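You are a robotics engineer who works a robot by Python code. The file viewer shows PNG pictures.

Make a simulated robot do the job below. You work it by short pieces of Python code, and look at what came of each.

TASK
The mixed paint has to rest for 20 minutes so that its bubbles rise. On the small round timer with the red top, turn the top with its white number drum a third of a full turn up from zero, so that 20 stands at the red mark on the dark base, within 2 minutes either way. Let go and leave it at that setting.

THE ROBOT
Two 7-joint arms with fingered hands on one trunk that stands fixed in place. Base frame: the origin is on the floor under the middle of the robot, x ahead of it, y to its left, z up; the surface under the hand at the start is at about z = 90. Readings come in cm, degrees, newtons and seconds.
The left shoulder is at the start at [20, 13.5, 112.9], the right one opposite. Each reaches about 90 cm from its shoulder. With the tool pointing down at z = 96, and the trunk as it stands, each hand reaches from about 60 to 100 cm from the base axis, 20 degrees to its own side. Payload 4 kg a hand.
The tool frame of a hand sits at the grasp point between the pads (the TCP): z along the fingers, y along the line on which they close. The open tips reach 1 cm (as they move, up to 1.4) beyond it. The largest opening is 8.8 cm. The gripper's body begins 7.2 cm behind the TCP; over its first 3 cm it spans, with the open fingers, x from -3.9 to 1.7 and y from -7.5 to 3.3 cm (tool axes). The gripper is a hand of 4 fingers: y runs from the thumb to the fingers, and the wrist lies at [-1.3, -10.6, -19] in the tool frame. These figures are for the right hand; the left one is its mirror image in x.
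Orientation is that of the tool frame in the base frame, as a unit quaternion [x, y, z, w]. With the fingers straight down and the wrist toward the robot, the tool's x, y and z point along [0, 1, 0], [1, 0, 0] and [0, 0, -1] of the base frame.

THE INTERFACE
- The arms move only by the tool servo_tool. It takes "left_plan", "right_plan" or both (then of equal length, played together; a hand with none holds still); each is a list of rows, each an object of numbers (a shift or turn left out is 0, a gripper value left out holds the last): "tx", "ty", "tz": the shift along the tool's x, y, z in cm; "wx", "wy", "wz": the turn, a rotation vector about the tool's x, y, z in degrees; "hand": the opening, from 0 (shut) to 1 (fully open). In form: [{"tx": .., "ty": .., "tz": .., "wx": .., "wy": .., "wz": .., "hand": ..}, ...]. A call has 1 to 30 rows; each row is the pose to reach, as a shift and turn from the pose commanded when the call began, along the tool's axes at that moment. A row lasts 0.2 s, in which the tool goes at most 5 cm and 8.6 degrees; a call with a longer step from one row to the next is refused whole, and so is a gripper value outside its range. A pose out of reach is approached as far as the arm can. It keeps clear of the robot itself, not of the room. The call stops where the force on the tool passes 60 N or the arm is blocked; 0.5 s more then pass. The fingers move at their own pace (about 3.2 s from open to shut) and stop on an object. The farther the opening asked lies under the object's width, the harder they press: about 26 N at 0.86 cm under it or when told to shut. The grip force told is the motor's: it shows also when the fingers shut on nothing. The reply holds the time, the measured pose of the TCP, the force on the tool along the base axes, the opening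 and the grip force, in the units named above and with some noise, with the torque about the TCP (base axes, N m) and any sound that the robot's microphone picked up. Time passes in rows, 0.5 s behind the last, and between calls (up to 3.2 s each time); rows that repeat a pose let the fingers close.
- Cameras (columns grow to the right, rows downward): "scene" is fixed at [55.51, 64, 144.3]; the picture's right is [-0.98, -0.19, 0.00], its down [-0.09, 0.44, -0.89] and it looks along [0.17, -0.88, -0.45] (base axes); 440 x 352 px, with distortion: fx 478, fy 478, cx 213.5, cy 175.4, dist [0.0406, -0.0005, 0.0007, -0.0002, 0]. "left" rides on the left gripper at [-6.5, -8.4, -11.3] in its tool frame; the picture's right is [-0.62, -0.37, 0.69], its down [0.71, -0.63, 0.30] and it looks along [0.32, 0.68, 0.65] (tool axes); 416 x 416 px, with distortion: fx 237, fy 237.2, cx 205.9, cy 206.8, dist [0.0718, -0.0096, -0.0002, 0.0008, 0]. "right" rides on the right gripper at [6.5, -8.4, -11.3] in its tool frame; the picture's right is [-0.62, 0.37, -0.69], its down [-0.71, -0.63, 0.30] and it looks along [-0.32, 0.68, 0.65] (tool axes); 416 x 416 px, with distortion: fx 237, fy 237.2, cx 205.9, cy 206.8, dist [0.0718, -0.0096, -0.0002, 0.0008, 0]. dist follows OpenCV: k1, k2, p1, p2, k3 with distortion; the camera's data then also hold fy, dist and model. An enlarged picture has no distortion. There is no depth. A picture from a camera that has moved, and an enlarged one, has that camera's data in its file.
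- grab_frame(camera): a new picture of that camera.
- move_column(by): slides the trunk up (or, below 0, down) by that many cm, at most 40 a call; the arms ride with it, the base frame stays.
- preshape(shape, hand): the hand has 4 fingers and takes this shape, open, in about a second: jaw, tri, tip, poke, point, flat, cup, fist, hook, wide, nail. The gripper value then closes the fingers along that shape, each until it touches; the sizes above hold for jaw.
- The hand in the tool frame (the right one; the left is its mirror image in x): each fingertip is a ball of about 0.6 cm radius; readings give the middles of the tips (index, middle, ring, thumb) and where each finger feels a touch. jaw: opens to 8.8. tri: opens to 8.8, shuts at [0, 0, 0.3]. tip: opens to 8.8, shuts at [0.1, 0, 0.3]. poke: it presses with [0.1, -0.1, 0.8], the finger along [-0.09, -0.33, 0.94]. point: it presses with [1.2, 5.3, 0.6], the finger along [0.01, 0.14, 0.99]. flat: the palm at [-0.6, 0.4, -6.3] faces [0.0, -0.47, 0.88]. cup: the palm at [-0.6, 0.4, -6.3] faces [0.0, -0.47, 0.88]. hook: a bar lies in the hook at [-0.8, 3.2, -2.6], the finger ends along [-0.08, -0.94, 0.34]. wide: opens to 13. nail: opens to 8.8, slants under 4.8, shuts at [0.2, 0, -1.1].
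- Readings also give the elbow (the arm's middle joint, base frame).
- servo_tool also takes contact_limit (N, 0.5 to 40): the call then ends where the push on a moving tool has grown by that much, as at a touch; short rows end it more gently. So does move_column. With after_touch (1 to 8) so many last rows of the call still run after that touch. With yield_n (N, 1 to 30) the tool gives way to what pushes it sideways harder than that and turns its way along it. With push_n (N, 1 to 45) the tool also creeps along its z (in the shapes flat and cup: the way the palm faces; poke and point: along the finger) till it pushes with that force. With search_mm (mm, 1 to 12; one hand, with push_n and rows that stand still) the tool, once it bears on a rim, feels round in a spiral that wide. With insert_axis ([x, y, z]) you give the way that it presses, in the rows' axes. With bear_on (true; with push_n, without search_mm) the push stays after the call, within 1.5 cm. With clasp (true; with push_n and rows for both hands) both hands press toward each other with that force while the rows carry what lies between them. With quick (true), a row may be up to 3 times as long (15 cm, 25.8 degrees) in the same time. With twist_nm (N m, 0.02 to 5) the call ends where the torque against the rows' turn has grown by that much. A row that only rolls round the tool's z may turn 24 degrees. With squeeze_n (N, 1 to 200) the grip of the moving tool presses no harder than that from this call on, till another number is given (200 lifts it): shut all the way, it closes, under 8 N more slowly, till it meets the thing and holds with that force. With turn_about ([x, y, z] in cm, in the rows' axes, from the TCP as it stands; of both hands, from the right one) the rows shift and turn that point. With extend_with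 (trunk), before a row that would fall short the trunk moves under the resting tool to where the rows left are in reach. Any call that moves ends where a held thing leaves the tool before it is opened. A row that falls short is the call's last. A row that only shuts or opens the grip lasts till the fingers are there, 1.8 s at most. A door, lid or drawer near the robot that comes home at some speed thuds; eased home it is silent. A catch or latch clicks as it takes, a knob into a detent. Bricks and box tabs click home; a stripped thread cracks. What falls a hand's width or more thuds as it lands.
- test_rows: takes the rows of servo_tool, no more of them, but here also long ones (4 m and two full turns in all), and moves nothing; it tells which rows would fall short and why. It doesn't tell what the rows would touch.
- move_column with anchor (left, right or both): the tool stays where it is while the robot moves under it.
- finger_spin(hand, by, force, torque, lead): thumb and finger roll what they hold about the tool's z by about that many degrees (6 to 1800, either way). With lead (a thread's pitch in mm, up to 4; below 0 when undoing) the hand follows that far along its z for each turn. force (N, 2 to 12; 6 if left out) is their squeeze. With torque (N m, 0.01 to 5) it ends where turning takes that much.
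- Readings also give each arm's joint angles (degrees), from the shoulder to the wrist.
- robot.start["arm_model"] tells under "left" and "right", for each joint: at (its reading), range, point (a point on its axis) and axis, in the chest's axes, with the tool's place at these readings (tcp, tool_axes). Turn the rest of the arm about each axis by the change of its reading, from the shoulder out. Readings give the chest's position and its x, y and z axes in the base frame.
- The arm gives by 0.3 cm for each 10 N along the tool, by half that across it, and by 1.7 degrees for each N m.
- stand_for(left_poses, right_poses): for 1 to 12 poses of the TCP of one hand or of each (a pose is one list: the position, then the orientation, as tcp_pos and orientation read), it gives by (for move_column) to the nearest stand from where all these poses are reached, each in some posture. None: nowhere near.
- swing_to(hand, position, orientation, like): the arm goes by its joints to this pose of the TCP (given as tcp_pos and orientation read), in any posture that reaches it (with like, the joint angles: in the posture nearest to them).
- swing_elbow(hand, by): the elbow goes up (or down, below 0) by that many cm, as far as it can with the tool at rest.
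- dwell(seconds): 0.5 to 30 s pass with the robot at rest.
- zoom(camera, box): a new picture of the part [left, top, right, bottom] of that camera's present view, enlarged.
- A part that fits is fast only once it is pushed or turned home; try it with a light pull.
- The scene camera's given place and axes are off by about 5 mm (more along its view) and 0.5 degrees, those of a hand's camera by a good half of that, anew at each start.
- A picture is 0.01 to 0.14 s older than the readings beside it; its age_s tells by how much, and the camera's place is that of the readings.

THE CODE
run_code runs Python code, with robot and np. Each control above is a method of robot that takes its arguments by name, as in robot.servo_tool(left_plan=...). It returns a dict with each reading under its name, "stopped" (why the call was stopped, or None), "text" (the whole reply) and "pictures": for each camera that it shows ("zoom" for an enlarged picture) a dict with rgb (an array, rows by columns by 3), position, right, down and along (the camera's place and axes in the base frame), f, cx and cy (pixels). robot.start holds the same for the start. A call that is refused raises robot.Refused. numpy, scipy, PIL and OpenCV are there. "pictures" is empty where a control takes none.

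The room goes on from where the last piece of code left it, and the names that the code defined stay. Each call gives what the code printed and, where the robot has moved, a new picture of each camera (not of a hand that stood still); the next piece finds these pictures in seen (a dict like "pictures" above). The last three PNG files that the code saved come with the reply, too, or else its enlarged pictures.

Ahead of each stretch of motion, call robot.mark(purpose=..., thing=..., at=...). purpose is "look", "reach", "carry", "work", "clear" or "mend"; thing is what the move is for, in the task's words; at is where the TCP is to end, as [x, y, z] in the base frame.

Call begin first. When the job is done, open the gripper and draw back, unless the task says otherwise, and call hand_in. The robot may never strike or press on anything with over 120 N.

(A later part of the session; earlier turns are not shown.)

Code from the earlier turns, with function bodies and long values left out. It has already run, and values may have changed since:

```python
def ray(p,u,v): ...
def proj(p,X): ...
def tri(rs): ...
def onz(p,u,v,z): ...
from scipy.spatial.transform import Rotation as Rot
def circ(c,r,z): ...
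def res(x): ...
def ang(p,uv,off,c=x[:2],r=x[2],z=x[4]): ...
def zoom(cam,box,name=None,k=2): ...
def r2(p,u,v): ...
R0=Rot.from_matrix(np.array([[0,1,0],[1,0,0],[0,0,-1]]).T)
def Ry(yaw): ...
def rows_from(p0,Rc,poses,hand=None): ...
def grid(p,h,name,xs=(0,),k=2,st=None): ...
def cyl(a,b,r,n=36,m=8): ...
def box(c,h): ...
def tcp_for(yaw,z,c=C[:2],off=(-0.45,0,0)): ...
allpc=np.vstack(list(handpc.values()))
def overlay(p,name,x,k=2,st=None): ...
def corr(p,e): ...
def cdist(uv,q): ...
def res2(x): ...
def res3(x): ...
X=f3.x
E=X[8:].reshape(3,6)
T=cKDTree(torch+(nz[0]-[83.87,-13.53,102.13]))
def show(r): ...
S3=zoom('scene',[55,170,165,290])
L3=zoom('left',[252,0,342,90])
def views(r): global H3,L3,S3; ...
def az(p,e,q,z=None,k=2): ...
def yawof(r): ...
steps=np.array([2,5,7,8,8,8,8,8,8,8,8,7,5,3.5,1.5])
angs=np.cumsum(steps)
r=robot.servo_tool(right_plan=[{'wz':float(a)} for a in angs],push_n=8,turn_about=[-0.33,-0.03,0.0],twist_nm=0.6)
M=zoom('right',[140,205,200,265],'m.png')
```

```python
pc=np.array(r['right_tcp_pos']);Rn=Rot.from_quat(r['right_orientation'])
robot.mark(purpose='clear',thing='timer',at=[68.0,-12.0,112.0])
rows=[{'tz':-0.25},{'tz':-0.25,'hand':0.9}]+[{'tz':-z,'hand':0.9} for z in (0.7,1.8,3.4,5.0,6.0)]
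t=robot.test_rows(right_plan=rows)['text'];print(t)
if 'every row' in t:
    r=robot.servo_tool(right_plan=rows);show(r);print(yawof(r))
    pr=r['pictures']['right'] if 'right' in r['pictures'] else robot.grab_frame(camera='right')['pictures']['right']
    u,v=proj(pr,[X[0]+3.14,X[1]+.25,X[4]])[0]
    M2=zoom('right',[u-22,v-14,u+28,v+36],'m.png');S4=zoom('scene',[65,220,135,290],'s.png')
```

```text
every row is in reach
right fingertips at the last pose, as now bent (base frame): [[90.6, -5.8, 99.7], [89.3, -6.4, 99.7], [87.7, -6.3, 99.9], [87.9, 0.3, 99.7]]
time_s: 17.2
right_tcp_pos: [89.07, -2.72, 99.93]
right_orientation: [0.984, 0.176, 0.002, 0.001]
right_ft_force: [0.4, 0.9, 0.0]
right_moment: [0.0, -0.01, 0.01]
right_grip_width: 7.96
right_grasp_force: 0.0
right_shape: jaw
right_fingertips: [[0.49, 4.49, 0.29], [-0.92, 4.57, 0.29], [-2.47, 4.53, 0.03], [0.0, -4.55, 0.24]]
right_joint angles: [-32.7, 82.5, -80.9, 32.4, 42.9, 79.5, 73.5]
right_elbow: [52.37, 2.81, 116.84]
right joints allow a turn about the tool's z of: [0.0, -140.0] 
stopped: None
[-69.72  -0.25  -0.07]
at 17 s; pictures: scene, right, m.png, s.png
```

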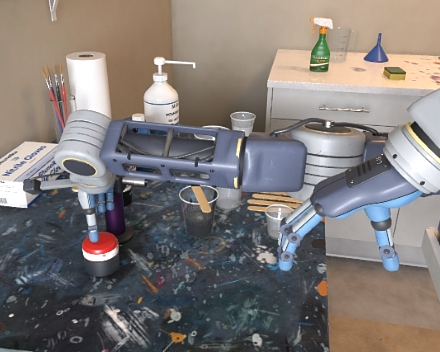

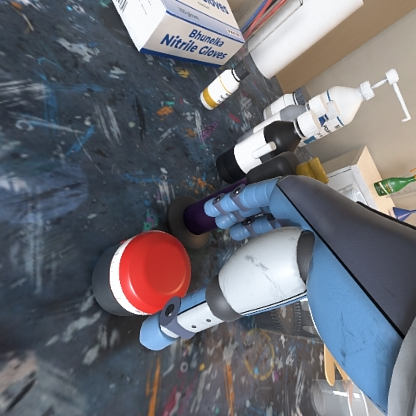

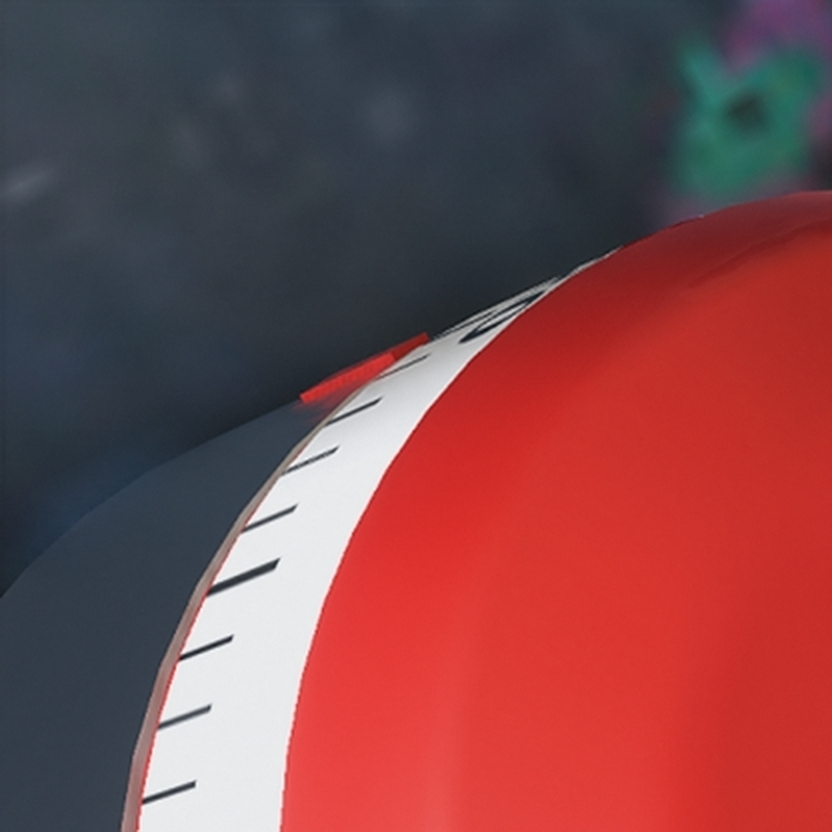

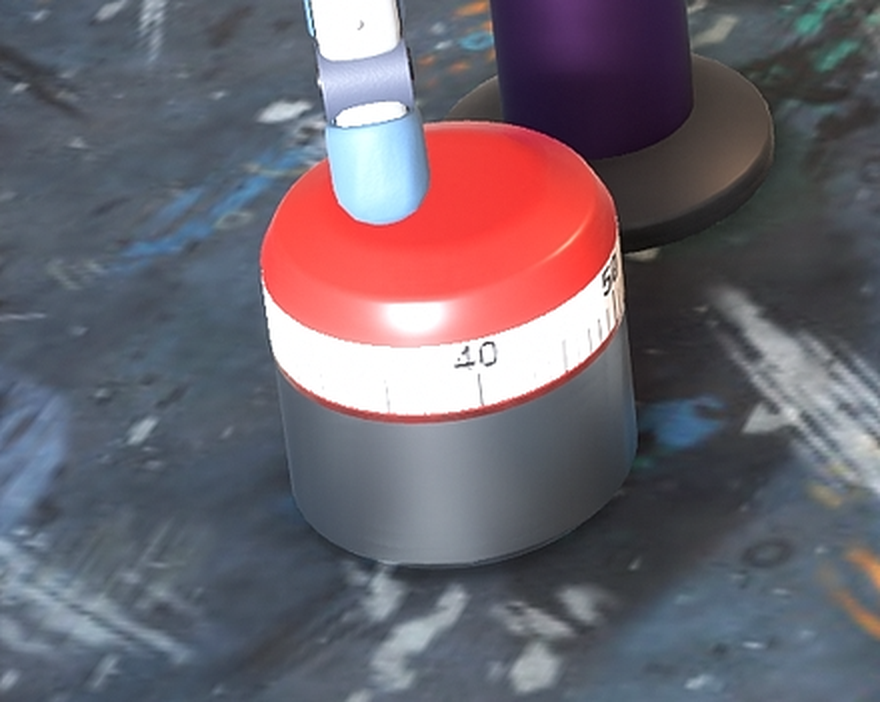

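```python
pc=np.array(r['right_tcp_pos']);Rn=Rot.from_quat(r['right_orientation'])
goal=np.array([74.0,-8.0,112.0]);ctrl=pc+[-1.5,1.5,10]
N=14;s=np.arange(1,N+1)/N;s=s*s*(3-2*s)
path=[((1-t)**2*pc+2*t*(1-t)*ctrl+t*t*goal,Ry(-69.7*(1-t))) for t in s]
cl=[float(round(T.query(p+R.apply(allpc))[0].min(),1)) for p,R in path];print(cl)
rows=rows_from(pc,Rn,path,hand=[0.9]*6+[1.0]*8)
t=robot.test_rows(right_plan=rows)['text'];print(t)
if 'every row' in t and min(cl)>=cl[0]-0.05:
    robot.mark(purpose='clear',thing='timer',at=[float(v) for v in goal])
    r=robot.servo_tool(right_plan=rows);print(r['text'])
    S5=zoom('scene',[65,220,135,290],'s.png');T5=zoom('scene',[70,150,180,250],'t.png')
```

```text
[1.5, 1.5, 1.6, 1.6, 1.5, 1.6, 2.5, 3.6, 4.8, 6.1, 6.7, 7.2, 7.6, 7.7]
every row is in reach
right fingertips at the last pose, as now bent (base frame): [[78.4, -7.6, 111.7], [78.5, -9.0, 111.7], [78.4, -10.5, 112.0], [69.3, -8.1, 111.7]]
time_s: 20.7
left_tcp_pos: [50.91, 21.9, 115.66]
left_orientation: [0.707, 0.707, -0.001, 0.0]
left_ft_force: [0.0, 0.2, 0.2]
left_moment: [0.03, 0.0, 0.0]
left_grip_width: 8.75
left_grasp_force: 0.0
left_shape: jaw
left_fingertips: [[-0.51, 4.85, 0.26], [0.88, 4.97, 0.28], [2.35, 5.04, 0.05], [-0.04, -5.05, 0.09]]
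left_joint angles: [-4.6, -18.5, -24.0, 138.9, 12.1, 23.6, -30.2]
left_elbow: [11.63, 15.71, 148.32]
right_tcp_pos: [73.89, -8.09, 112.02]
right_orientation: [0.709, 0.706, 0.0, 0.001]
right_ft_force: [-0.3, 0.3, 0.1]
right_moment: [-0.04, 0.02, 0.03]
right_grip_width: 8.75
right_grasp_force: 0.0
right_shape: jaw
right_fingertips: [[0.5, 4.94, 0.23], [-1.03, 4.89, 0.3], [-2.3, 5.19, 0.02], [0.05, -4.97, 0.11]]
right_joint angles: [-35.7, 22.1, -37.7, 106.2, 30.2, 20.7, -20.3]
right_elbow: [34.49, -5.7, 145.17]
right joints allow a turn about the tool's z of: [60.0, -150.0]
trunk travel left (down, up): [-58.4, 18.6]
chest position: [20.03, -0.03, 113.01]
chest axes: [[1.0, 0.0, -0.0012], [0.0, 1.0, -0.0001], [0.0012, 0.0001, 1.0]]
at 21 s; pictures: scene, right, s.png, t.png
```

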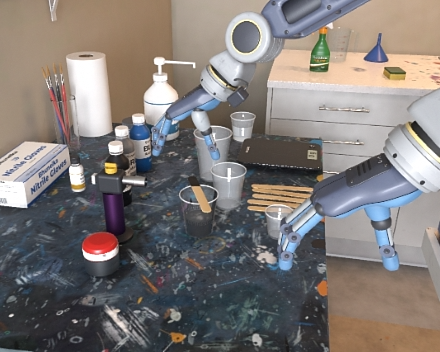

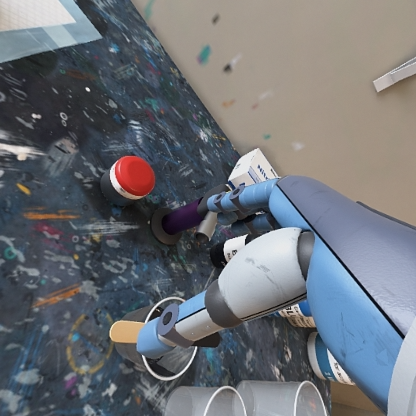

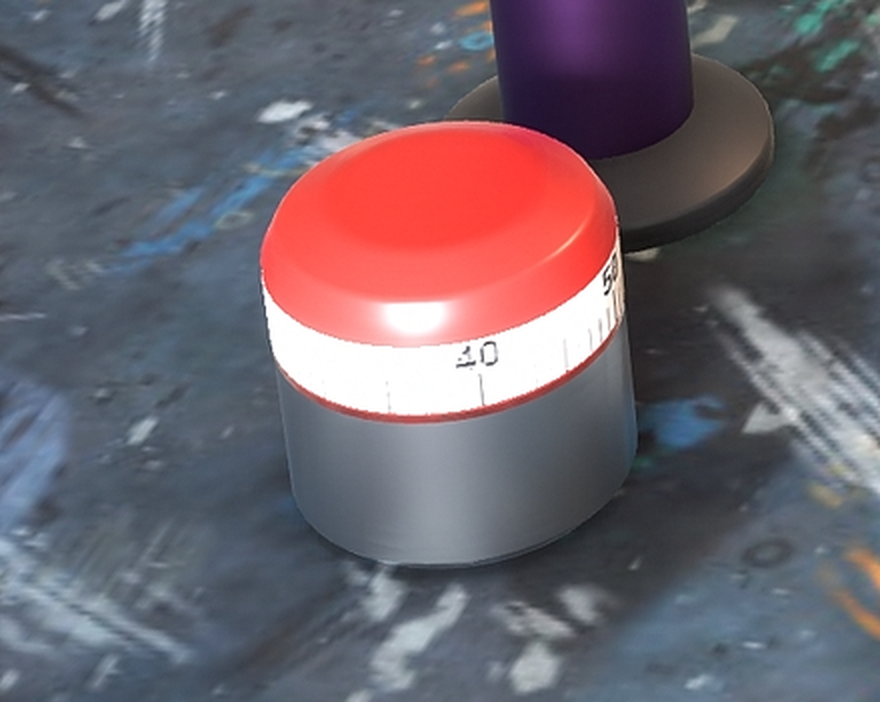

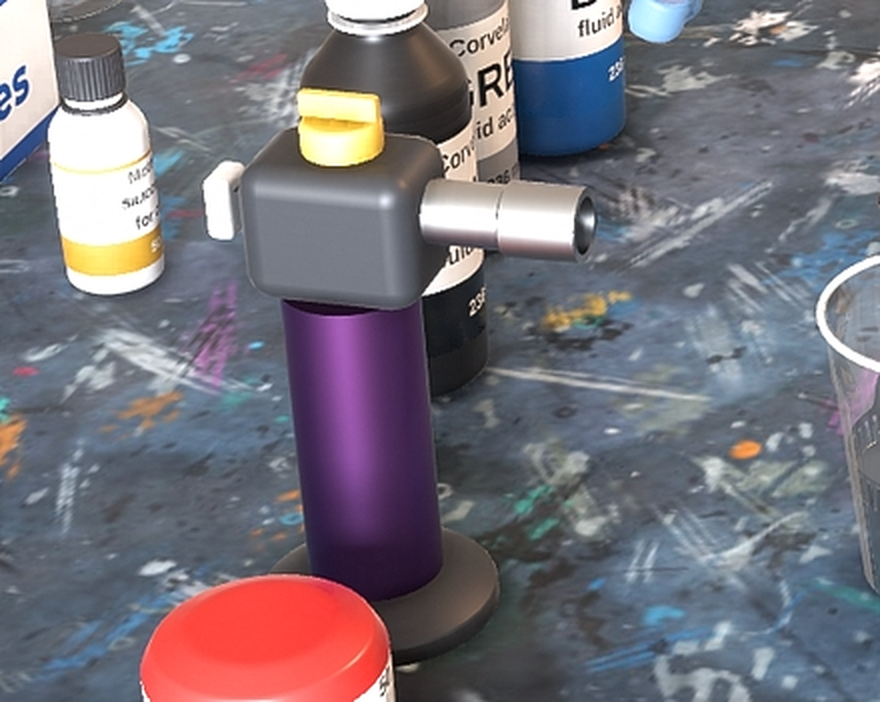

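Request:
hand_in()

```text
Handed in.
```

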